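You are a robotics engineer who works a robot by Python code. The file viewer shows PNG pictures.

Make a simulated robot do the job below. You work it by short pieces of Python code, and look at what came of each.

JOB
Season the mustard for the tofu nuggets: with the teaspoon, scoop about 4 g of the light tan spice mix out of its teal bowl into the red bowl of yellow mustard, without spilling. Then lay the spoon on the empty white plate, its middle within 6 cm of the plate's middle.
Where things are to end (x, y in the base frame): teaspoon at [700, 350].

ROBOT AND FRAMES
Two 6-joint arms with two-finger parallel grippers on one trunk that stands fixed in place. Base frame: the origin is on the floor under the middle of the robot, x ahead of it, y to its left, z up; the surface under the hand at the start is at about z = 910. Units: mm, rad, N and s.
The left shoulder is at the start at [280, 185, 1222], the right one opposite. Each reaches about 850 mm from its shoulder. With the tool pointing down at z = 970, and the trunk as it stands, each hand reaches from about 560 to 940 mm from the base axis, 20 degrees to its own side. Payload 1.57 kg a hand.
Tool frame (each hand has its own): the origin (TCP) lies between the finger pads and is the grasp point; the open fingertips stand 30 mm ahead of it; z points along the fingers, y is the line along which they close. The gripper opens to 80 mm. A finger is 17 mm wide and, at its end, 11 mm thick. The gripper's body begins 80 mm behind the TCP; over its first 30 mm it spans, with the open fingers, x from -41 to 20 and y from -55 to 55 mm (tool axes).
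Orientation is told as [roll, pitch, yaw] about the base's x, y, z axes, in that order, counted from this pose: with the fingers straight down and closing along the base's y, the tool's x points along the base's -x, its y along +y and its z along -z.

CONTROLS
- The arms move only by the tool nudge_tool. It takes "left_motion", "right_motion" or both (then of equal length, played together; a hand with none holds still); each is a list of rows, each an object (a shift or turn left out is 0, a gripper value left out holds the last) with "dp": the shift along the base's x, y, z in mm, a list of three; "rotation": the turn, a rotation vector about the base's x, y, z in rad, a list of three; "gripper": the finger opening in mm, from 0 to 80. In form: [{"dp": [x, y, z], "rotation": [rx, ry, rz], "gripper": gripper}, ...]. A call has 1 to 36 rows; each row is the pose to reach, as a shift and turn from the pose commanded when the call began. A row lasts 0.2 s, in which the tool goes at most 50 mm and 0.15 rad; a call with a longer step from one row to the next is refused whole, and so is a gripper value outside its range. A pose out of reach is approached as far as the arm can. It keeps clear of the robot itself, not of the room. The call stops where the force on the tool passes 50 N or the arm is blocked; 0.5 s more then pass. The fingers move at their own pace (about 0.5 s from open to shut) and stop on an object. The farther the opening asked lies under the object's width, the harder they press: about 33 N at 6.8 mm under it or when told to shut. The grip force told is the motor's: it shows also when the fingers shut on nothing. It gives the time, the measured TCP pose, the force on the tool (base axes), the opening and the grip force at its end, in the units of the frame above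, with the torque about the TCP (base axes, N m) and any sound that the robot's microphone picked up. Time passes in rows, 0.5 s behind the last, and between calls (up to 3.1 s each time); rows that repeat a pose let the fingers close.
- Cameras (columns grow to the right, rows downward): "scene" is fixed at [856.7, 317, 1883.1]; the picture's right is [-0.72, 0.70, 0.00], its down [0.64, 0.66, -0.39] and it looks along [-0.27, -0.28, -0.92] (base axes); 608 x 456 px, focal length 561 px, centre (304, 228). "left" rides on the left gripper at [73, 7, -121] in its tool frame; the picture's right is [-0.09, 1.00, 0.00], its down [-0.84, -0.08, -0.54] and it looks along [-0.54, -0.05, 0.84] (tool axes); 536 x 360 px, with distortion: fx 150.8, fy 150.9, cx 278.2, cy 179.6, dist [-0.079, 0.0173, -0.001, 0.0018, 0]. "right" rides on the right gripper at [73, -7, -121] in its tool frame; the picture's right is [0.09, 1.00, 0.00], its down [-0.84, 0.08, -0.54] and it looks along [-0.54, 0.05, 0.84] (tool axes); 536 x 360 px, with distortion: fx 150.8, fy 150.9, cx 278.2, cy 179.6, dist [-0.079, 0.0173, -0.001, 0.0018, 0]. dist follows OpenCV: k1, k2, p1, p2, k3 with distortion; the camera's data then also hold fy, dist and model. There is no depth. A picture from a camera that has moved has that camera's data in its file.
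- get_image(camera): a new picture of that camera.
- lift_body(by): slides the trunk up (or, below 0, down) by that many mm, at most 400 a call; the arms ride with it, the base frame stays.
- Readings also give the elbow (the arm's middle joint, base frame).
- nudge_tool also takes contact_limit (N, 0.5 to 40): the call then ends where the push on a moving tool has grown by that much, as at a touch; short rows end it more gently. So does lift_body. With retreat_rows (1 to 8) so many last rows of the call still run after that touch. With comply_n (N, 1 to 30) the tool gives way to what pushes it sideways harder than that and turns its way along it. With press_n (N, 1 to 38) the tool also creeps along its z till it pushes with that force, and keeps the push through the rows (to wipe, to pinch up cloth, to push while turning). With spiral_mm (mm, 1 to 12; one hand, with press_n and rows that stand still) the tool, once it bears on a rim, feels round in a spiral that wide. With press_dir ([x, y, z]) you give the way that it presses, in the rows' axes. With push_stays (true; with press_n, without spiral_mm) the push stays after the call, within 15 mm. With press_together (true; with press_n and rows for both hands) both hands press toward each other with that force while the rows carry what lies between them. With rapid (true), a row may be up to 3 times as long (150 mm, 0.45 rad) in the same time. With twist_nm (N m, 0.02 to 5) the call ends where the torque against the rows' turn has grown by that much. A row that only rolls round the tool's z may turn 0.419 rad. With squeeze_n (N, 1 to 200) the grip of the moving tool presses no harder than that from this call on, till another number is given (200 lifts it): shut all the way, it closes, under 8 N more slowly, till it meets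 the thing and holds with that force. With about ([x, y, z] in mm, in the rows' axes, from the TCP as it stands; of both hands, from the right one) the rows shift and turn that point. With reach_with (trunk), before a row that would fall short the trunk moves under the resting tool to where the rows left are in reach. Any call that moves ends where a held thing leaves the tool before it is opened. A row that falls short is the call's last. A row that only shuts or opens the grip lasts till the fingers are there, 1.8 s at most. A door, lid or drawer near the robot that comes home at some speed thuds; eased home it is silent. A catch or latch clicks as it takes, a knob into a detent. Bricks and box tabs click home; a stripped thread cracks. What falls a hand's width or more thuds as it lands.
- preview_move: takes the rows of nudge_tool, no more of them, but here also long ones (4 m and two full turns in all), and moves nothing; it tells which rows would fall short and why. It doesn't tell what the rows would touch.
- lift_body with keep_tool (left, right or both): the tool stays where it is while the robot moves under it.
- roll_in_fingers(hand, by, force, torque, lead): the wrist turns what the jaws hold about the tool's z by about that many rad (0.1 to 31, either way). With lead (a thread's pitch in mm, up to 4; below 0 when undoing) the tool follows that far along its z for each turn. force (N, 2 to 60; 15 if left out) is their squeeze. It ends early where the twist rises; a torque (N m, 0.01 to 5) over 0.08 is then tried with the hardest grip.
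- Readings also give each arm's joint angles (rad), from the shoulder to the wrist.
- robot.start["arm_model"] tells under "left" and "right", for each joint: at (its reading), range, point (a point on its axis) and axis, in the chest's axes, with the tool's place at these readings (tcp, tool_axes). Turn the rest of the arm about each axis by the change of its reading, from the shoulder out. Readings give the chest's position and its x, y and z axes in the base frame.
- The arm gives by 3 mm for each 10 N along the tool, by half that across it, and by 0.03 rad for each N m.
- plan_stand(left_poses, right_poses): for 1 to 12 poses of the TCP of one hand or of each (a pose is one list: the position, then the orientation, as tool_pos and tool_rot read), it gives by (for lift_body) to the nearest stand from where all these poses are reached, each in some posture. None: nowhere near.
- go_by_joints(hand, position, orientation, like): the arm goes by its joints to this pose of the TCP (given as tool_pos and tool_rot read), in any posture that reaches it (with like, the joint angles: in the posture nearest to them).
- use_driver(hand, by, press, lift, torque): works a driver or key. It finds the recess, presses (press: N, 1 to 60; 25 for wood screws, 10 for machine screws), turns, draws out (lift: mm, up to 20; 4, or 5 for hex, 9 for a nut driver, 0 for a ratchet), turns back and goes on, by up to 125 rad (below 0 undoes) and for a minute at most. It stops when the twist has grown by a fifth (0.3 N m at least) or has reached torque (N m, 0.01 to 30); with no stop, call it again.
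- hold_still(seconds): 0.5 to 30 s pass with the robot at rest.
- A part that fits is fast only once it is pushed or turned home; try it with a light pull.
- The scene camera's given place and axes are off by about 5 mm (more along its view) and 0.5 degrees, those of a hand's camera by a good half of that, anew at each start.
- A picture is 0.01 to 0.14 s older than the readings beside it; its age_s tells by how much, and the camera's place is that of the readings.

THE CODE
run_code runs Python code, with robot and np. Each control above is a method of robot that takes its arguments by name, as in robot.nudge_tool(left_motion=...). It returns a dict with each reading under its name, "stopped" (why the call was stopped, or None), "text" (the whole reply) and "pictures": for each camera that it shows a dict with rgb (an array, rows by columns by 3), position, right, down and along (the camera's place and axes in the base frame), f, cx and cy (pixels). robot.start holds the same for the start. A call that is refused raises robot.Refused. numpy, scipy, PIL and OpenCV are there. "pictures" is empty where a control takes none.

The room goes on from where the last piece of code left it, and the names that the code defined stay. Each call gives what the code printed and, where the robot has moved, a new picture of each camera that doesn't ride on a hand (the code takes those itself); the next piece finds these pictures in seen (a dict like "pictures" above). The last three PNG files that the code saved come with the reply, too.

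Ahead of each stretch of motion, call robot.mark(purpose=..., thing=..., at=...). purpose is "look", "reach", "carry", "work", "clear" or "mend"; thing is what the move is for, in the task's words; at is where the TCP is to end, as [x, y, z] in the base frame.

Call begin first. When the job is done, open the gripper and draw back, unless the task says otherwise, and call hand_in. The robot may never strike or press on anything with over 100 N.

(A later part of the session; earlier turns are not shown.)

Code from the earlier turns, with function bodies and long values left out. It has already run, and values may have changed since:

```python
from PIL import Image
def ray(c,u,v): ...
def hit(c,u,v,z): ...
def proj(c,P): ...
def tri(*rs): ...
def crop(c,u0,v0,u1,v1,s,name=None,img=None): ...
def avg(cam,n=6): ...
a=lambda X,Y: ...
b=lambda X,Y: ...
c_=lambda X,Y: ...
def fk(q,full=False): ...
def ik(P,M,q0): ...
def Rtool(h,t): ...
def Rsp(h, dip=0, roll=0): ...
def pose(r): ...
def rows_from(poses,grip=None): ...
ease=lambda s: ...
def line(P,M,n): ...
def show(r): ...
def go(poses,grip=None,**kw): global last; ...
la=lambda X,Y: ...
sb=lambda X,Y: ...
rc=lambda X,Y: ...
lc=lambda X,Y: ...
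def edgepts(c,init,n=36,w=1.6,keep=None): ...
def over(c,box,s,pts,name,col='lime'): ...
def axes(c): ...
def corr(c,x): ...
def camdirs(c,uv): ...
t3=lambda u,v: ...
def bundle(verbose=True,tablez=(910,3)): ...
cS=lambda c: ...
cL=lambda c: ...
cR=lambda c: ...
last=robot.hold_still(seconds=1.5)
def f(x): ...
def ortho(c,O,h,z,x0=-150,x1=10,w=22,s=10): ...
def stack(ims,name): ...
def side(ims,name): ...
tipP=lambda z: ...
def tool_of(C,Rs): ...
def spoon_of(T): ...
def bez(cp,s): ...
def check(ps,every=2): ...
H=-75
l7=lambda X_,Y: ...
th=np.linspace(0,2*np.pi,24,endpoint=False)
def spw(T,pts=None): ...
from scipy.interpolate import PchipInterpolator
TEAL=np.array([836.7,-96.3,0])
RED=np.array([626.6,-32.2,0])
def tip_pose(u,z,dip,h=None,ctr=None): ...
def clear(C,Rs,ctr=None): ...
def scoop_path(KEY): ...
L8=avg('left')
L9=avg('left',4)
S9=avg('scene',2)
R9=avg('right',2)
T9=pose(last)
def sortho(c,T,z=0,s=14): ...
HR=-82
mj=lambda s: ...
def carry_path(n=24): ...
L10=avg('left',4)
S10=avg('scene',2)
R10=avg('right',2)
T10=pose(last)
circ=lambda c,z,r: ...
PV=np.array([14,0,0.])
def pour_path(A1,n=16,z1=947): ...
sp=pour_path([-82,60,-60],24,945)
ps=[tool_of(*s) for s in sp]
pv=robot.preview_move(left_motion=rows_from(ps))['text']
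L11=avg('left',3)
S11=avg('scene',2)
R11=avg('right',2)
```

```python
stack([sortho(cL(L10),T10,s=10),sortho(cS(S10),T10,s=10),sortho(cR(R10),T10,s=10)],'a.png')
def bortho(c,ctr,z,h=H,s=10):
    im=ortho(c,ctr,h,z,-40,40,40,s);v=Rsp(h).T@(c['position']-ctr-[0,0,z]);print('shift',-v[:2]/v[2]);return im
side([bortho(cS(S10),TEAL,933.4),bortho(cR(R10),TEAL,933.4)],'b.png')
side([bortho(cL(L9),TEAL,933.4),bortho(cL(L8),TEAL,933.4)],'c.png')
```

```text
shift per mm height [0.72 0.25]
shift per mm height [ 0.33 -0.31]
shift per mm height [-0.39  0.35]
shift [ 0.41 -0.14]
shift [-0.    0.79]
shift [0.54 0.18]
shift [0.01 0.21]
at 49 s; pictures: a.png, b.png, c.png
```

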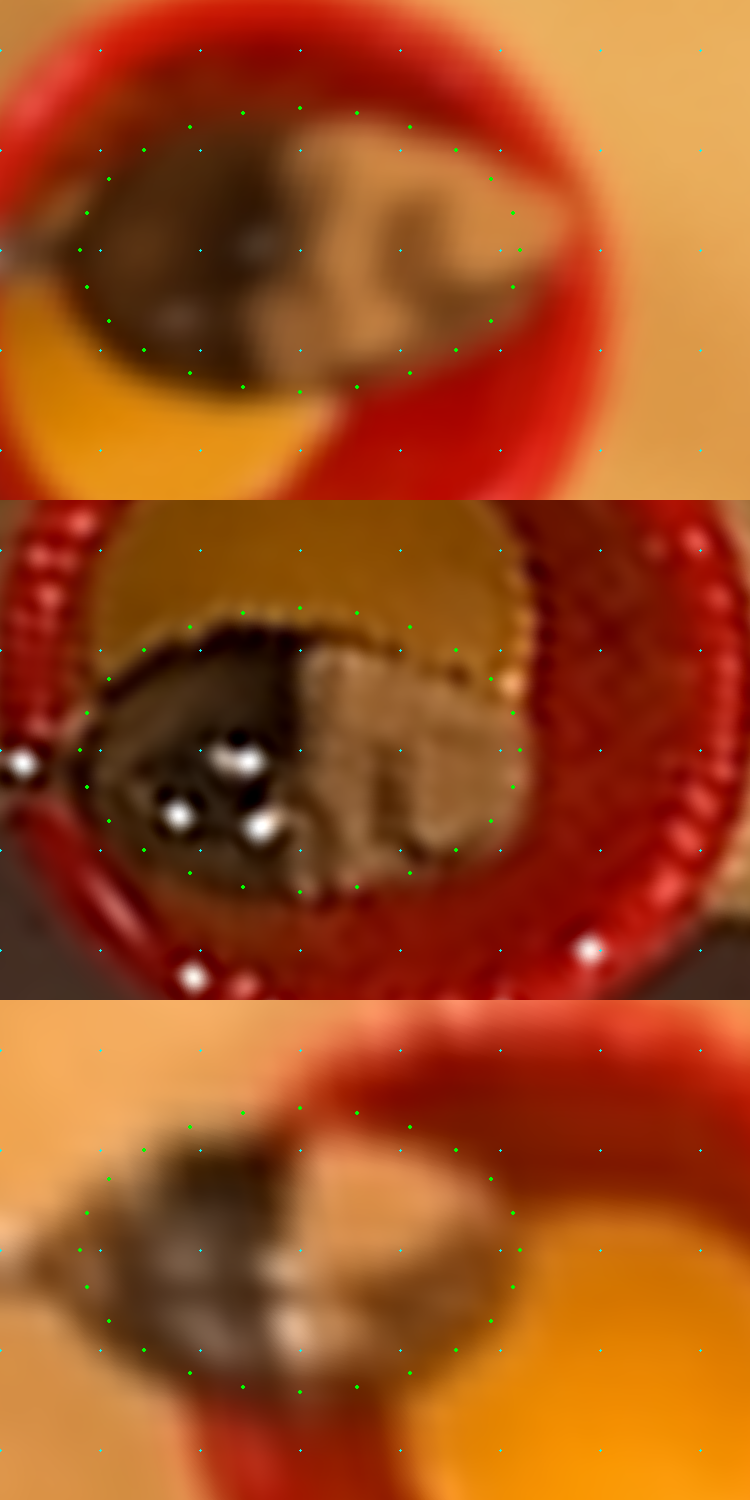

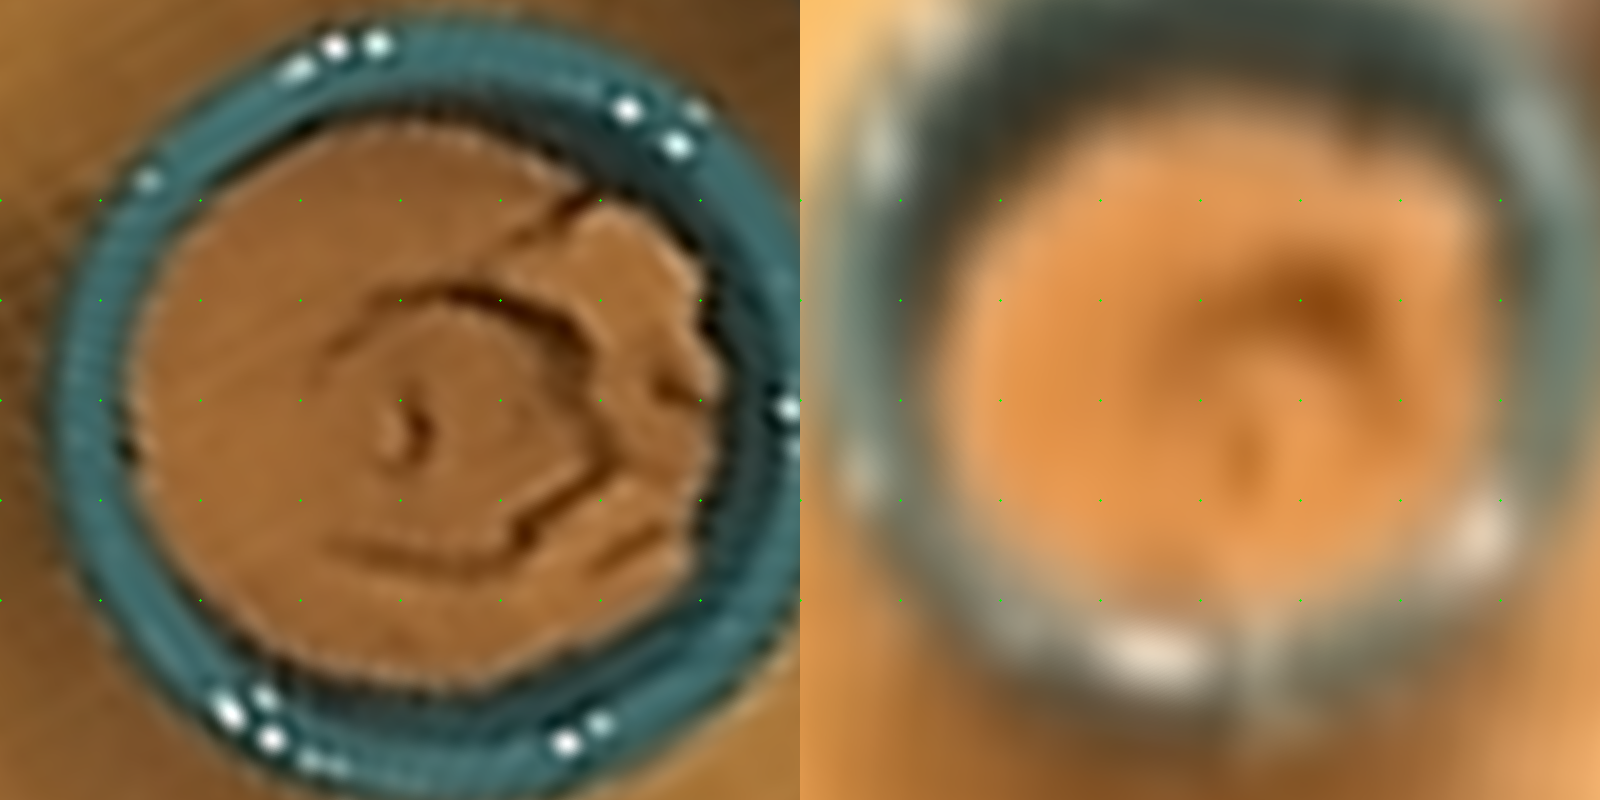

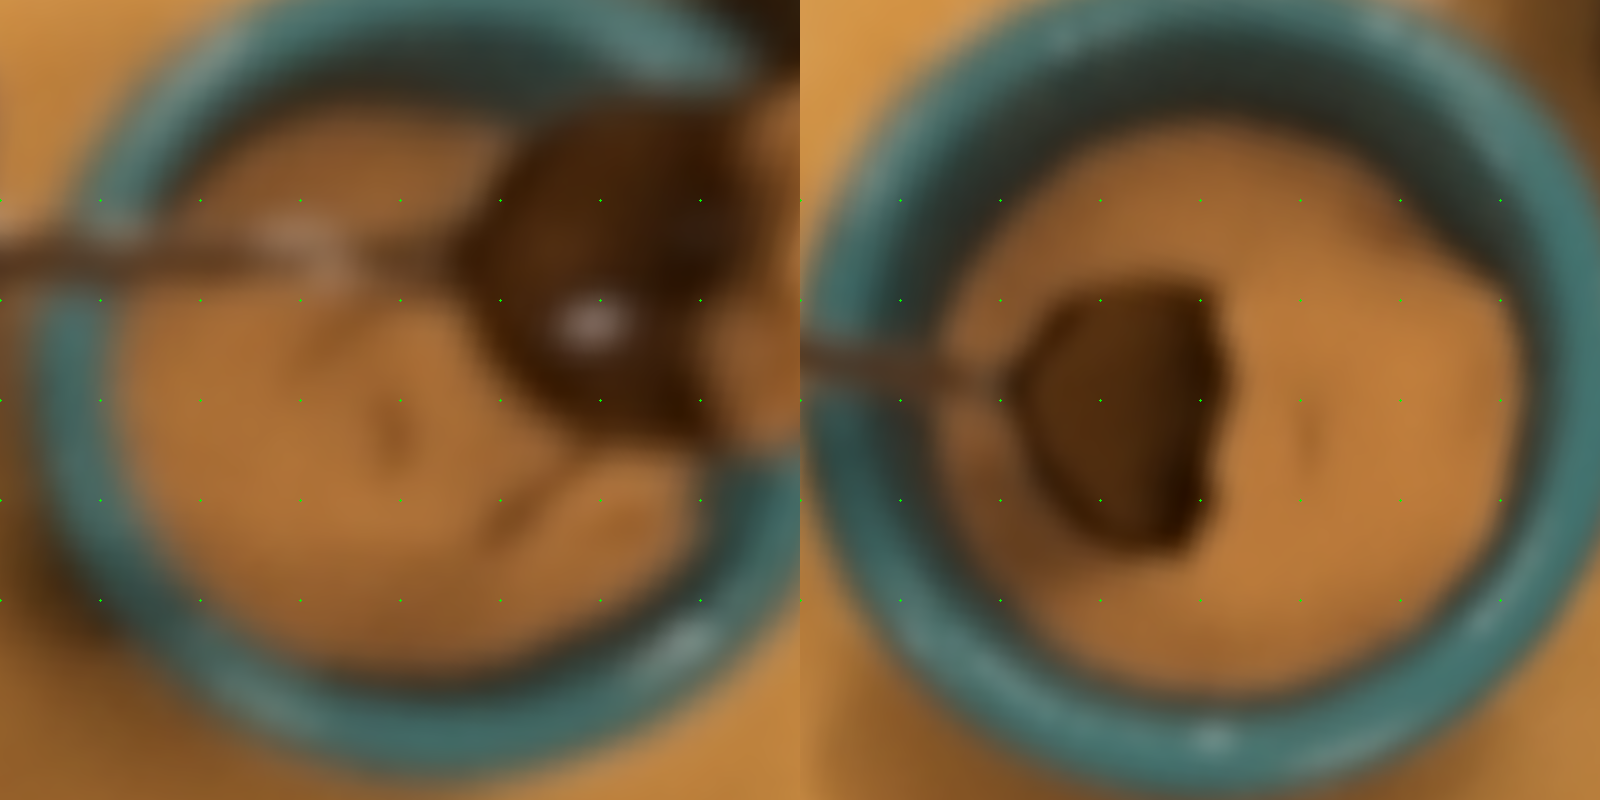

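```python
def tip_pose2(u,lat,z,h,dip,roll):
    Rs=Rsp(h,dip,roll);return TEAL+Rsp(H)@[u,lat,z]-Rs@[22,0,0],Rs
KEY2=np.array([[0,-8,4,957,-70,57,0],[3,-8,5,938,-70,58,0],[6,-4,6,922.5,-68,57,-3],[9,4,7.5,919,-66,46,-5],[12,12.5,9.5,920,-64,37,-5],[15,17.5,11,924.5,-65,30,-3],[18,20.5,12,932,-68,23,0],[21,23.5,11,943,-72,15,0],[24,25,7,960,-75,7,0],[28,23,3,982,-75,0,0]])
def scoop2(KEY):
    f=PchipInterpolator(KEY[:,0],KEY[:,1:]);return [tip_pose2(*f(i)) for i in range(1,int(KEY[-1,0])+1)]
sp2=scoop2(KEY2)
for i,s in enumerate(sp2): print(i+1,*clear(*s),round((s[0]+s[1]@[-118,0,-13])[2]),(s[0]+s[1]@[-71,14,-12]).round())
def back_path(K,n=14):
    C0,A0=spoon_of(pose(last));C1,_=tip_pose2(*K[0,1:]);A1=K[0,4:]
    return [(bez([C0,C0+[0,0,65],C1+[-20,5,45],C1],ease(s)),Rsp(*(A0+(A1-A0)*ease(s)))) for s in np.linspace(0,1,n+1)[1:]]
bp=back_path(KEY2);print([(float(clear(*s,ctr=RED)[0]),round((s[0]+s[1]@[22,0,0])[2])) for s in bp])
check([tool_of(*s) for s in bp+sp2],3)
print(robot.preview_move(left_motion=rows_from([tool_of(*s) for s in (bp+sp2)[:36]]))['text'])
```

```text
1 14.6 [10.  6. -6.] [ 33. 947.] 1061 [ 831.  -26. 1022.]
2 10.4 [ 6.  6. -7.] [ 33. 947.] 1056 [ 832.  -27. 1016.]
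3 6.8 [ 2.  5. -8.] [ 33. 947.] 1050 [ 832.  -27. 1011.]
4 4.2 [-3.  7. -7.] [ 33. 947.] 1044 [ 832.  -27. 1004.]
5 2.8 [-5.  6. -7.] [ 32. 944.] 1037 [831. -28. 998.]
6 2.8 [-7.  8. -6.] [ 31. 942.] 1033 [831. -29. 994.]
7 2.9 [-8.  9. -5.] [ 30. 941.] 1027 [830. -28. 989.]
8 2.9 [-10.  11.  -3.] [ 30. 940.] 1019 [828. -27. 983.]
9 3.2 [-10.  11.  -3.] [ 29. 938.] 1011 [827. -25. 977.]
10 4.0 [19.  0. -3.] [  8. 914.] 1005 [826. -25. 973.]
11 4.2 [19.  0. -3.] [ 10. 914.] 999 [825. -26. 969.]
12 4.0 [19.  7. -0.] [ 21. 918.] 994 [825. -26. 965.]
13 3.2 [19.  7. -0.] [ 22. 920.] 990 [825. -26. 963.]
14 2.6 [19.  7. -0.] [ 23. 922.] 986 [826. -26. 961.]
15 2.2 [19.  7. -0.] [ 24. 924.] 983 [827. -26. 960.]
16 1.9 [19.  7. -0.] [ 25. 926.] 980 [829. -25. 959.]
17 1.9 [19.  7. -0.] [ 26. 929.] 977 [831. -25. 958.]
18 2.2 [19.  7. -0.] [ 27. 932.] 975 [833. -24. 957.]
19 2.6 [19.  7. -0.] [ 28. 935.] 972 [835. -24. 956.]
20 3.1 [19.  7. -0.] [ 29. 938.] 969 [836. -24. 956.]
21 4.0 [21.  4. -0.] [ 31. 941.] 967 [838. -23. 955.]
22 5.8 [21.  4. -0.] [ 32. 945.] 965 [839. -24. 956.]
23 9.2 [21.  4. -0.] [ 33. 947.] 964 [840. -24. 957.]
24 13.8 [19.  3. -3.] [ 33. 947.] 964 [839. -24. 959.]
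25 18.4 [19.  3. -3.] [ 33. 947.] 965 [838. -25. 962.]
26 23.4 [19.  3. -3.] [ 33. 947.] 966 [837. -25. 964.]
27 28.4 [16.  3. -5.] [ 33. 947.] 967 [836. -25. 967.]
28 33.5 [16.  3. -5.] [ 33. 947.] 969 [835. -24. 970.]
[(14.9, 939), (19.3, 947), (25.1, 957), (24.6, 968), (28.7, 977), (45.8, 984), (70.3, 988), (97.0, 988), (121.7, 984), (141.1, 978), (153.7, 971), (160.4, 964), (162.0, 959), (161.7, 957)]
0 [-0.37  0.88  0.    1.47  0.18  1.36  2.68] e 0.0 dq 0.01 step 2.9 0.013 tips [ 613.    9. 1015.] body [ 682.    6. 1119.] wrist [ 754.    3. 1227.] cam [ 737.  -49. 1112.]
3 [-0.41  0.81  0.    1.44  0.1   1.37  2.65] e 0.0 dq 0.04 step 16.0 0.07 tips [ 632.    5. 1043.] body [ 690.   -7. 1153.] wrist [ 750.  -19. 1268.] cam [ 738.  -68. 1151.]
6 [-0.46  0.91  0.    1.11 -0.05  1.46  2.56] e 0.0 dq 0.14 step 30.6 0.093 tips [ 710.  -13. 1062.] body [ 745.  -37. 1179.] wrist [ 782.  -62. 1302.] cam [ 780. -107. 1183.]
9 [-0.49  1.13  0.    0.68 -0.19  1.53  2.42] e 0.0 dq 0.12 step 22.4 0.082 tips [ 793.  -33. 1051.] body [ 803.  -65. 1172.] wrist [ 813.  -99. 1297.] cam [ 822. -141. 1177.]
12 [-0.51  1.16  0.    0.7  -0.28  1.39  2.37] e 0.0 dq 0.05 step 6.0 0.036 tips [ 821.  -40. 1032.] body [ 814.  -75. 1151.] wrist [ 807. -112. 1276.] cam [ 823. -152. 1156.]
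15 [-0.52  1.19  0.    0.67 -0.3   1.39  2.38] e 0.0 dq 0.02 step 6.1 0.006 tips [ 823.  -41. 1017.] body [ 815.  -78. 1136.] wrist [ 808. -117. 1260.] cam [ 823. -156. 1140.]
18 [-0.51  1.26  0.    0.59 -0.27  1.42  2.4 ] e 0.0 dq 0.06 step 6.1 0.035 tips [823. -43. 999.] body [ 819.  -79. 1119.] wrist [ 815. -116. 1243.] cam [ 831. -156. 1123.]
21 [-0.47  1.16  0.    0.83 -0.18  1.2   2.45] e 0.0 dq 0.19 step 6.9 0.081 tips [821. -42. 986.] body [ 816.  -62. 1109.] wrist [ 812.  -84. 1237.] cam [ 834. -137. 1123.]
24 [-0.42  1.02  0.    1.15 -0.06  0.88  2.42] e 0.0 dq 0.09 step 3.6 0.055 tips [818. -41. 974.] body [ 805.  -41. 1098.] wrist [ 792.  -41. 1228.] cam [ 824. -111. 1126.]
27 [-0.38  0.96  0.    1.33  0.06  0.65  2.29] e 0.0 dq 0.07 step 2.1 0.044 tips [818. -40. 968.] body [ 797.  -27. 1090.] wrist [ 775.  -12. 1217.] cam [ 813.  -93. 1127.]
30 [-0.34  0.92  0.    1.48  0.27  0.45  2.01] e 0.0 dq 0.12 step 2.5 0.053 tips [822. -38. 965.] body [ 790.  -11. 1083.] wrist [ 758.   16. 1206.] cam [ 798.  -75. 1126.]
33 [-0.27  0.91  0.    1.56  0.74  0.38  1.45] e 0.0 dq 0.21 step 2.7 0.053 tips [826. -35. 963.] body [ 790.    8. 1075.] wrist [ 753.   52. 1192.] cam [ 791.  -51. 1127.]
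36 [-0.2   0.92  0.    1.6   1.18  0.46  0.93] e 0.0 dq 0.15 step 1.8 0.053 tips [828. -34. 966.] body [ 791.   26. 1069.] wrist [ 753.   89. 1177.] cam [ 786.  -24. 1128.]
39 [-0.16  0.92  0.    1.65  1.42  0.54  0.67] e 0.0 dq 0.07 step 2.6 0.033 tips [825. -33. 973.] body [ 786.   38. 1068.] wrist [ 745.  111. 1167.] cam [ 778.   -6. 1132.]
41 [-0.14  0.92  0.    1.68  1.51  0.59  0.58] e 0.0 dq 0.04 step 3.3 0.024 tips [823. -32. 979.] body [ 782.   43. 1070.] wrist [ 740.  122. 1165.] cam [ 774.    3. 1136.]
every row is in reach
at 49 s; pictures: scene
```

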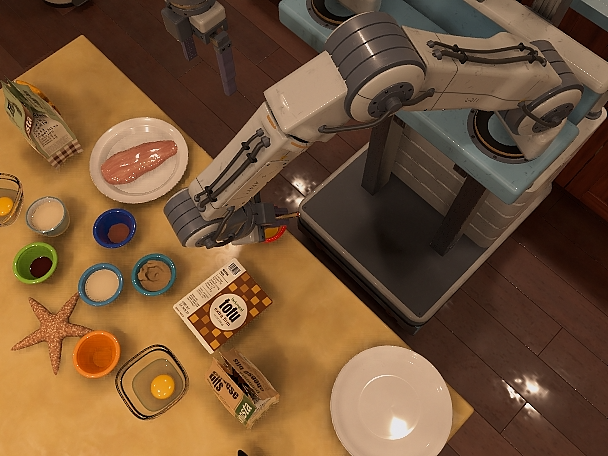

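```python
KEY2=np.array([[0,-8,4,957,-70,57,0],[3,-7.5,5,938,-70,58,0],[6,-3.5,6,922.5,-68,57,-3],[9,4,7.5,919,-66,46,-5],[12,12.5,9.5,920,-64,37,-5],[15,17,11,924.5,-65,30,-3],[18,20,12,932,-68,23.5,0],[21,23.5,11,944,-72,16.5,0],[24,25,7,961,-75,8,0],[28,23,3,984,-75,0,0]])
sp2=scoop2(KEY2);bp=back_path(KEY2);ps=[tool_of(*s) for s in bp]
robot.mark(purpose='carry',thing='teaspoon back to the teal bowl of spice mix',at=[float(v) for v in ps[-1][0]])
go(ps);print(spoon_of(pose(last)),bp[-1][0])
L12=avg('left',1);S12=avg('scene',1);T12=pose(last)
over(L12,(210,50,350,190),7,proj(cL(L12),np.vstack([spw(T12),circ(TEAL,944.8,39.1)])),'a.png');crop(S12,220,180,320,270,10,'b.png')
```

```text
{'stopped': None, 't': 52.3, 'left_tool_pos': [820.0, -48.8, 1059.4], 'left_tool_rot': [-0.128, -0.266, 1.808], 'left_wrist_force': [0.1, 0.8, -0.1], 'left_wrist_torque': [0.05, 0.0, -0.02], 'left_finger_gap': 6.0, 'left_finger_force': 25.8, 'left_joint angles': [-0.513, 1.154, 0.0, 0.703, -0.284, 1.381, 2.374], 'left_elbow': [555.3, 30.2, 1321.2], "left joints allow a turn about the tool's z of": [5.236, -0.524], 'chest position': [280.2, -0.5, 1222.8]}
(array([834.79, -76.39, 976.56]), array([-69.88,  56.97,   0.01])) [834.4  -76.28 975.45]
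at 52 s; pictures: scene, a.png, b.png
```

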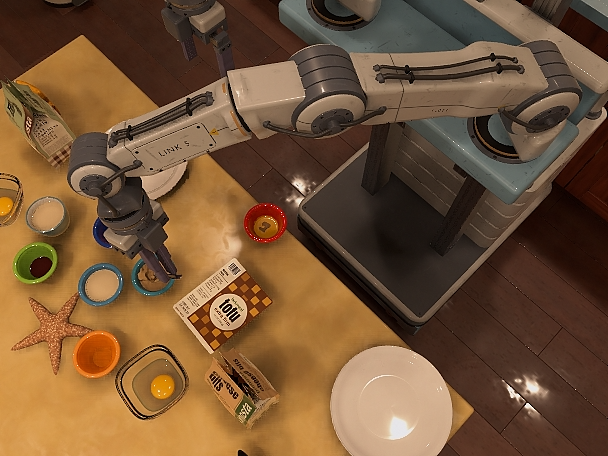

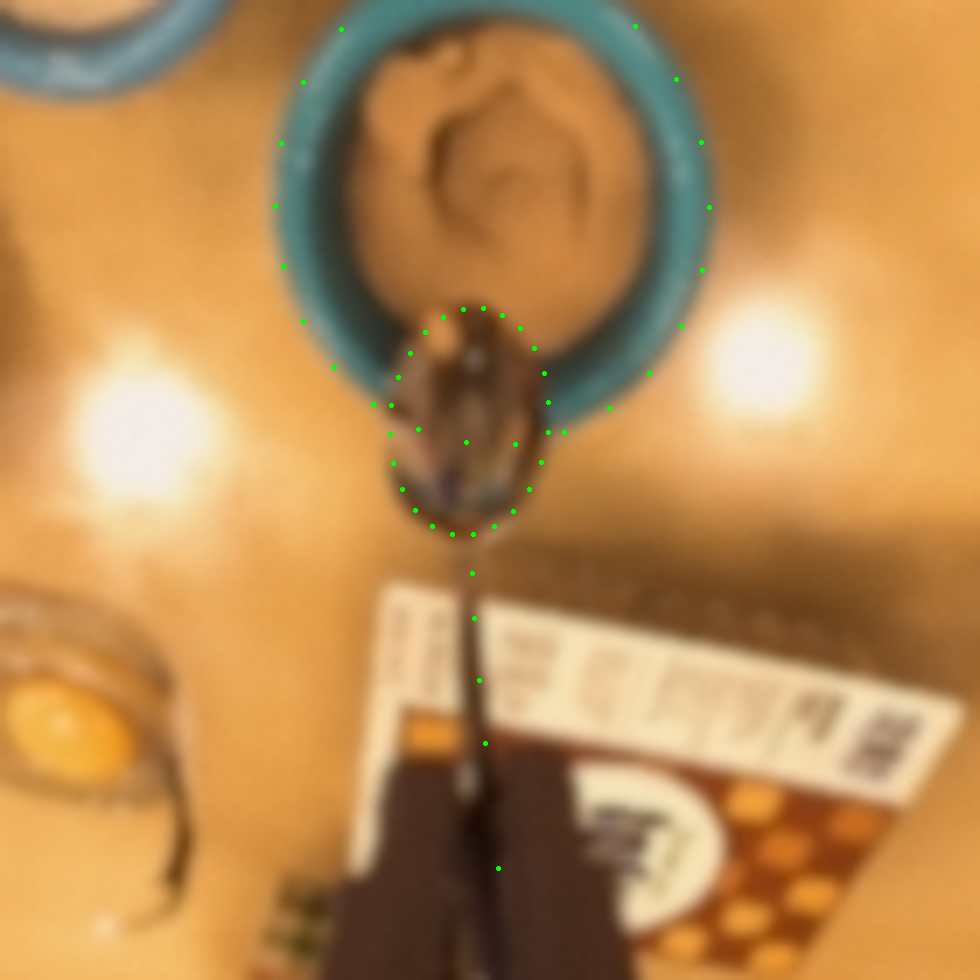

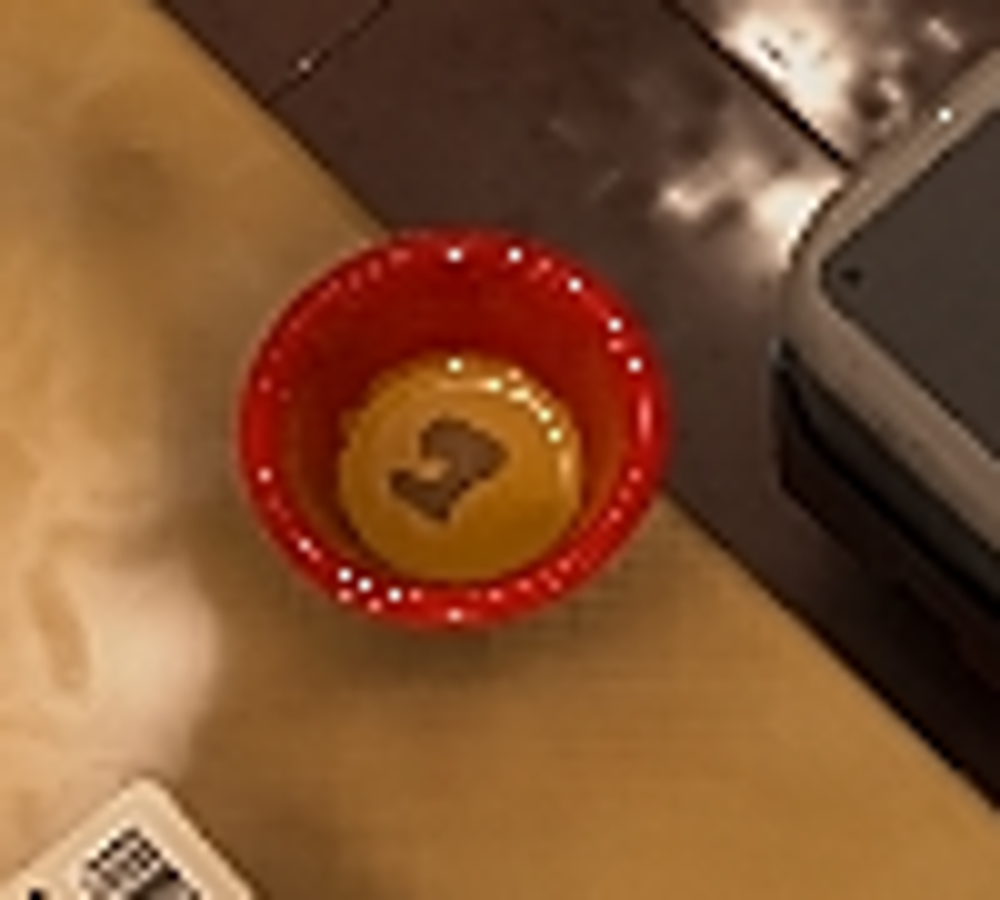

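```python
ps=[tool_of(*s) for s in sp2]
robot.mark(purpose='work',thing='scoop the spice mix from the teal bowl',at=[float(v) for v in ps[-1][0]])
go(ps,contact_limit=4);print(spoon_of(pose(last)),sp2[-1][0])
L13=avg('left',3);S13=avg('scene',2);R13=avg('right',1);T13=pose(last)
side([stack([sortho(cL(L13),T13,s=10),sortho(cS(S13),T13,s=10),sortho(cR(R13),T13,s=10)],'a.png') or Image.open('a.png').copy(),stack([sortho(cL(L9),T9,s=10),sortho(cS(S9),T9,s=10),sortho(cR(R9),T9,s=10)],'a.png') or Image.open('a.png').copy()],'a.png')
crop(L13,210,50,350,190,8,'b.png');crop(S13,115,235,215,335,10,'c.png')
```

```text
{'stopped': None, 't': 58.8, 'left_tool_pos': [814.4, -12.5, 1003.6], 'left_tool_rot': [-0.261, 0.723, 1.681], 'left_wrist_force': [0.3, 0.6, -0.2], 'left_wrist_torque': [0.03, 0.01, 0.0], 'left_finger_gap': 6.0, 'left_finger_force': 25.7, 'left_joint angles': [-0.133, 0.911, 0.0, 1.677, 1.504, 0.593, 0.581], 'left_elbow': [557.9, 147.3, 1397.0], "left joints allow a turn about the tool's z of": [3.491, -2.443], 'chest position': [280.3, -0.4, 1222.8]}
(array([840.98, -94.82, 984.65]), array([-75.07,  -0.13,   0.23])) [839.86 -96.49 984.  ]
shift per mm height [0.72 0.24]
shift per mm height [ 0.43 -0.14]
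shift per mm height [-0.01  0.91]
shift per mm height [0.73 0.23]
shift per mm height [ 0.44 -0.14]
shift per mm height [0.  0.9]
at 59 s; pictures: scene, a.png, b.png, c.png
```

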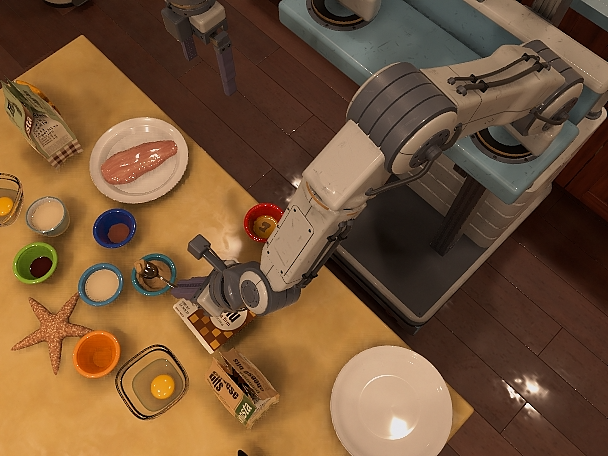

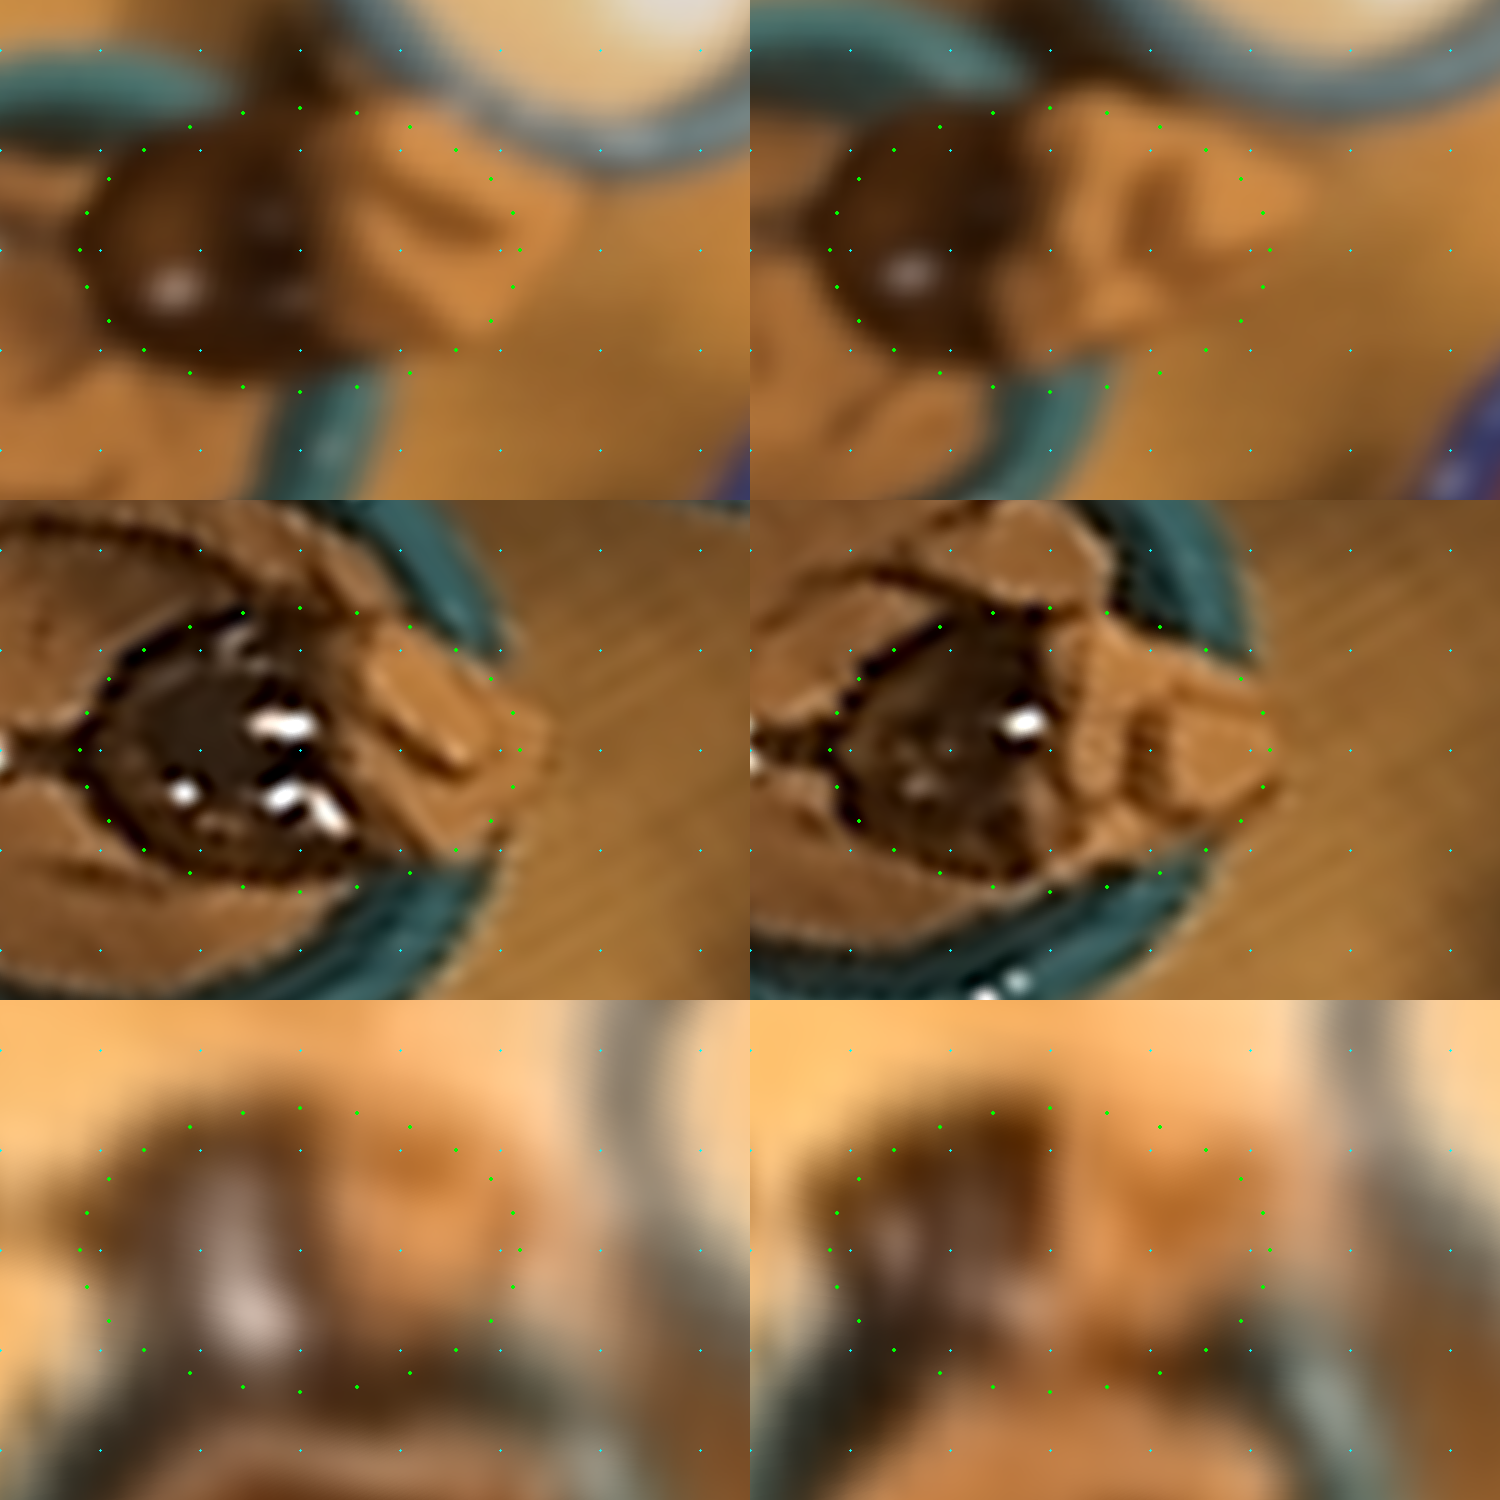

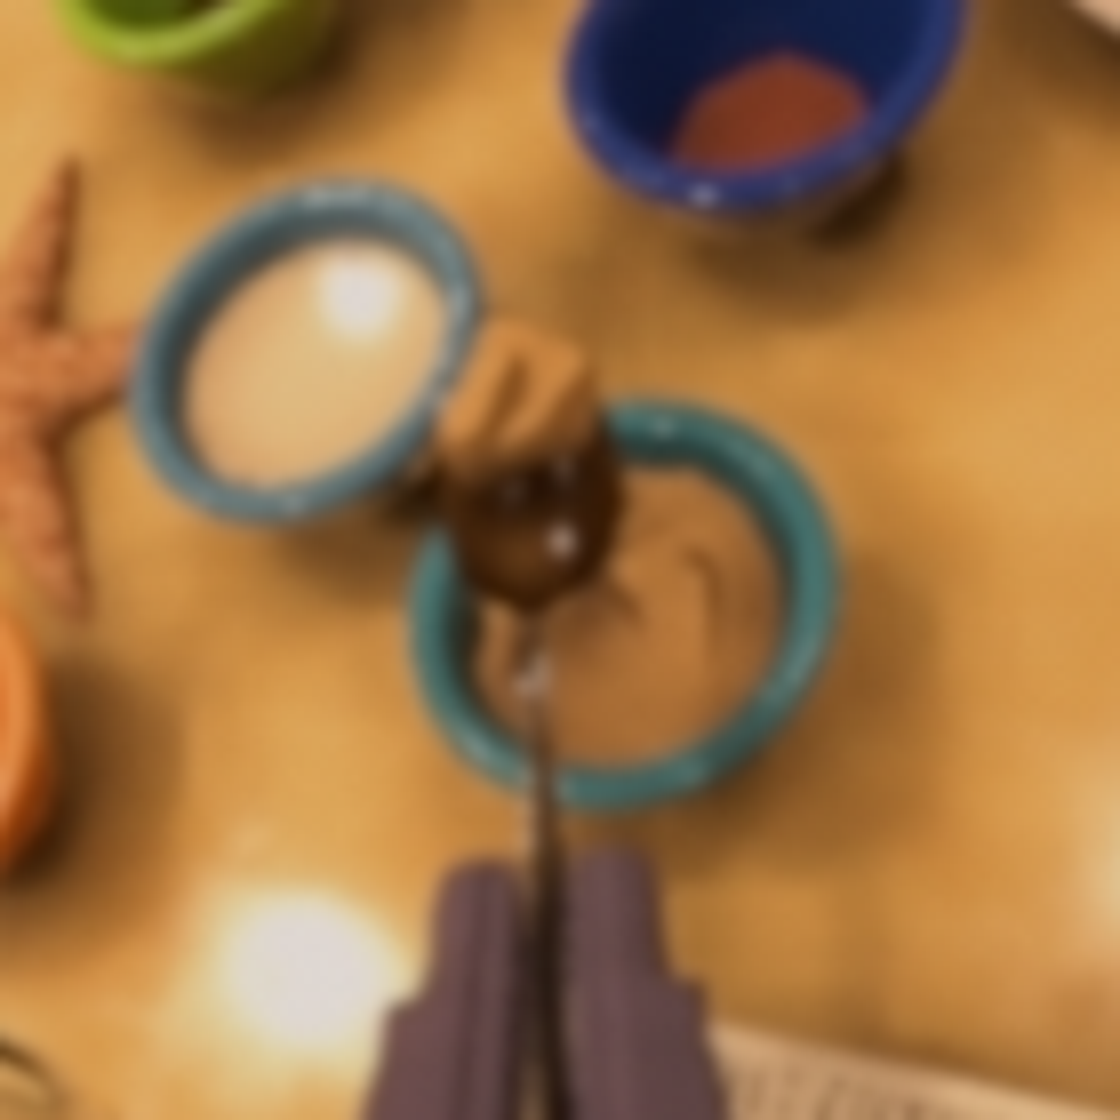

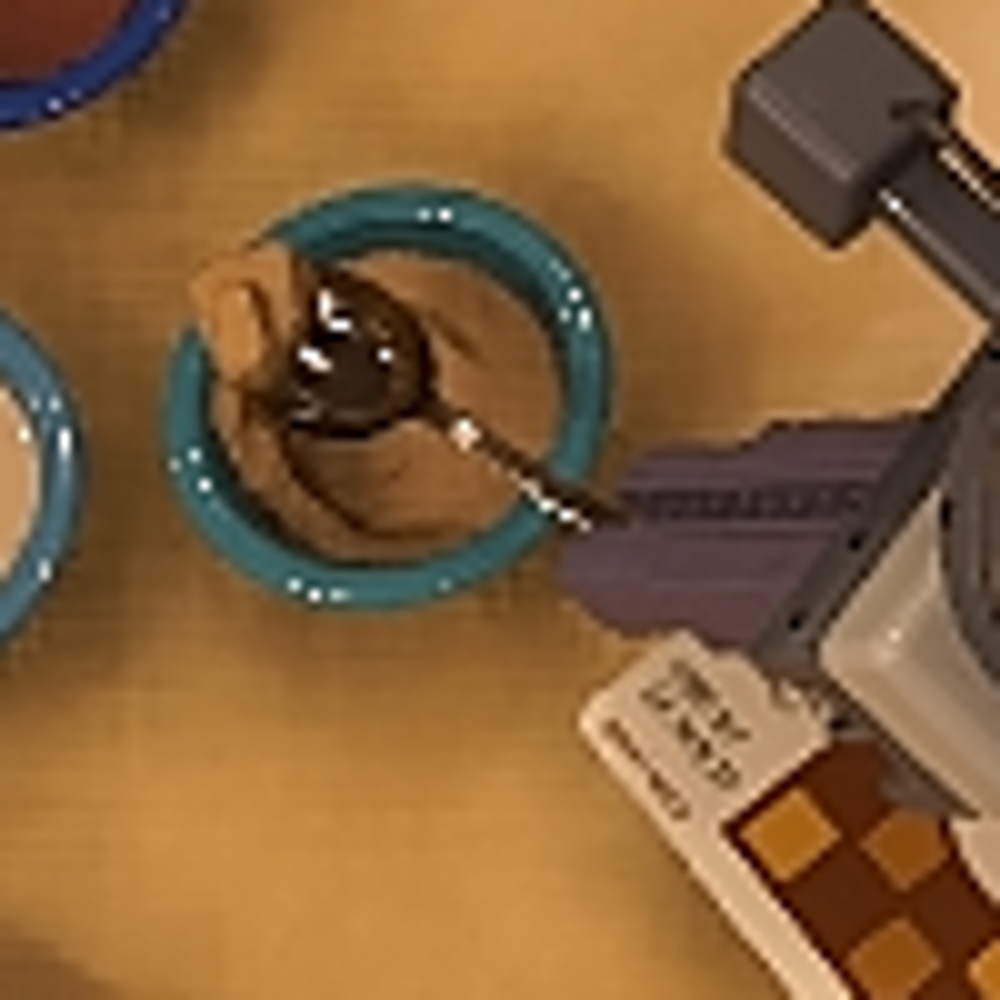

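```python
sp=carry_path(22);ps=[tool_of(*s) for s in sp]
robot.mark(purpose='carry',thing='spoonful of spice mix to the red bowl of mustard',at=[float(v) for v in ps[-1][0]])
go(ps);print(spoon_of(pose(last)),sp[-1][0])
L14=avg('left',3);S14=avg('scene',2);R14=avg('right',2);T14=pose(last)
side([stack([sortho(cL(L14),T14,s=10),sortho(cS(S14),T14,s=10),sortho(cR(R14),T14,s=10)],'a.png') or Image.open('a.png').copy(),stack([sortho(cL(L10),T10,s=10),sortho(cS(S10),T10,s=10),sortho(cR(R10),T10,s=10)],'a.png') or Image.open('a.png').copy()],'a.png')
crop(S14,120,180,320,310,8,'b.png');side([bortho(cS(S14),TEAL,933.4),bortho(cR(R14),TEAL,933.4)],'c.png')
```

```text
{'stopped': None, 't': 63.8, 'left_tool_pos': [607.0, 65.4, 987.5], 'left_tool_rot': [-0.255, 0.72, 1.57], 'left_wrist_force': [-0.4, -0.2, -0.7], 'left_wrist_torque': [0.01, -0.02, -0.01], 'left_finger_gap': 6.0, 'left_finger_force': 26.0, 'left_joint angles': [0.093, 0.726, 0.0, 2.443, 1.876, 0.764, -0.316], 'left_elbow': [523.7, 207.6, 1443.8], "left joints allow a turn about the tool's z of": [2.618, -3.316], 'chest position': [280.3, -0.3, 1222.7]}
(array([623.88, -19.37, 968.22]), array([-81.65,   0.08,   0.  ])) [624.51 -17.35 970.  ]
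shift per mm height [0.72 0.24]
shift per mm height [ 0.33 -0.31]
shift per mm height [-0.38  0.34]
shift per mm height [0.72 0.25]
shift per mm height [ 0.33 -0.31]
shift per mm height [-0.39  0.35]
shift [ 0.41 -0.14]
shift [-0.    0.79]
at 64 s; pictures: scene, a.png, b.png, c.png
```

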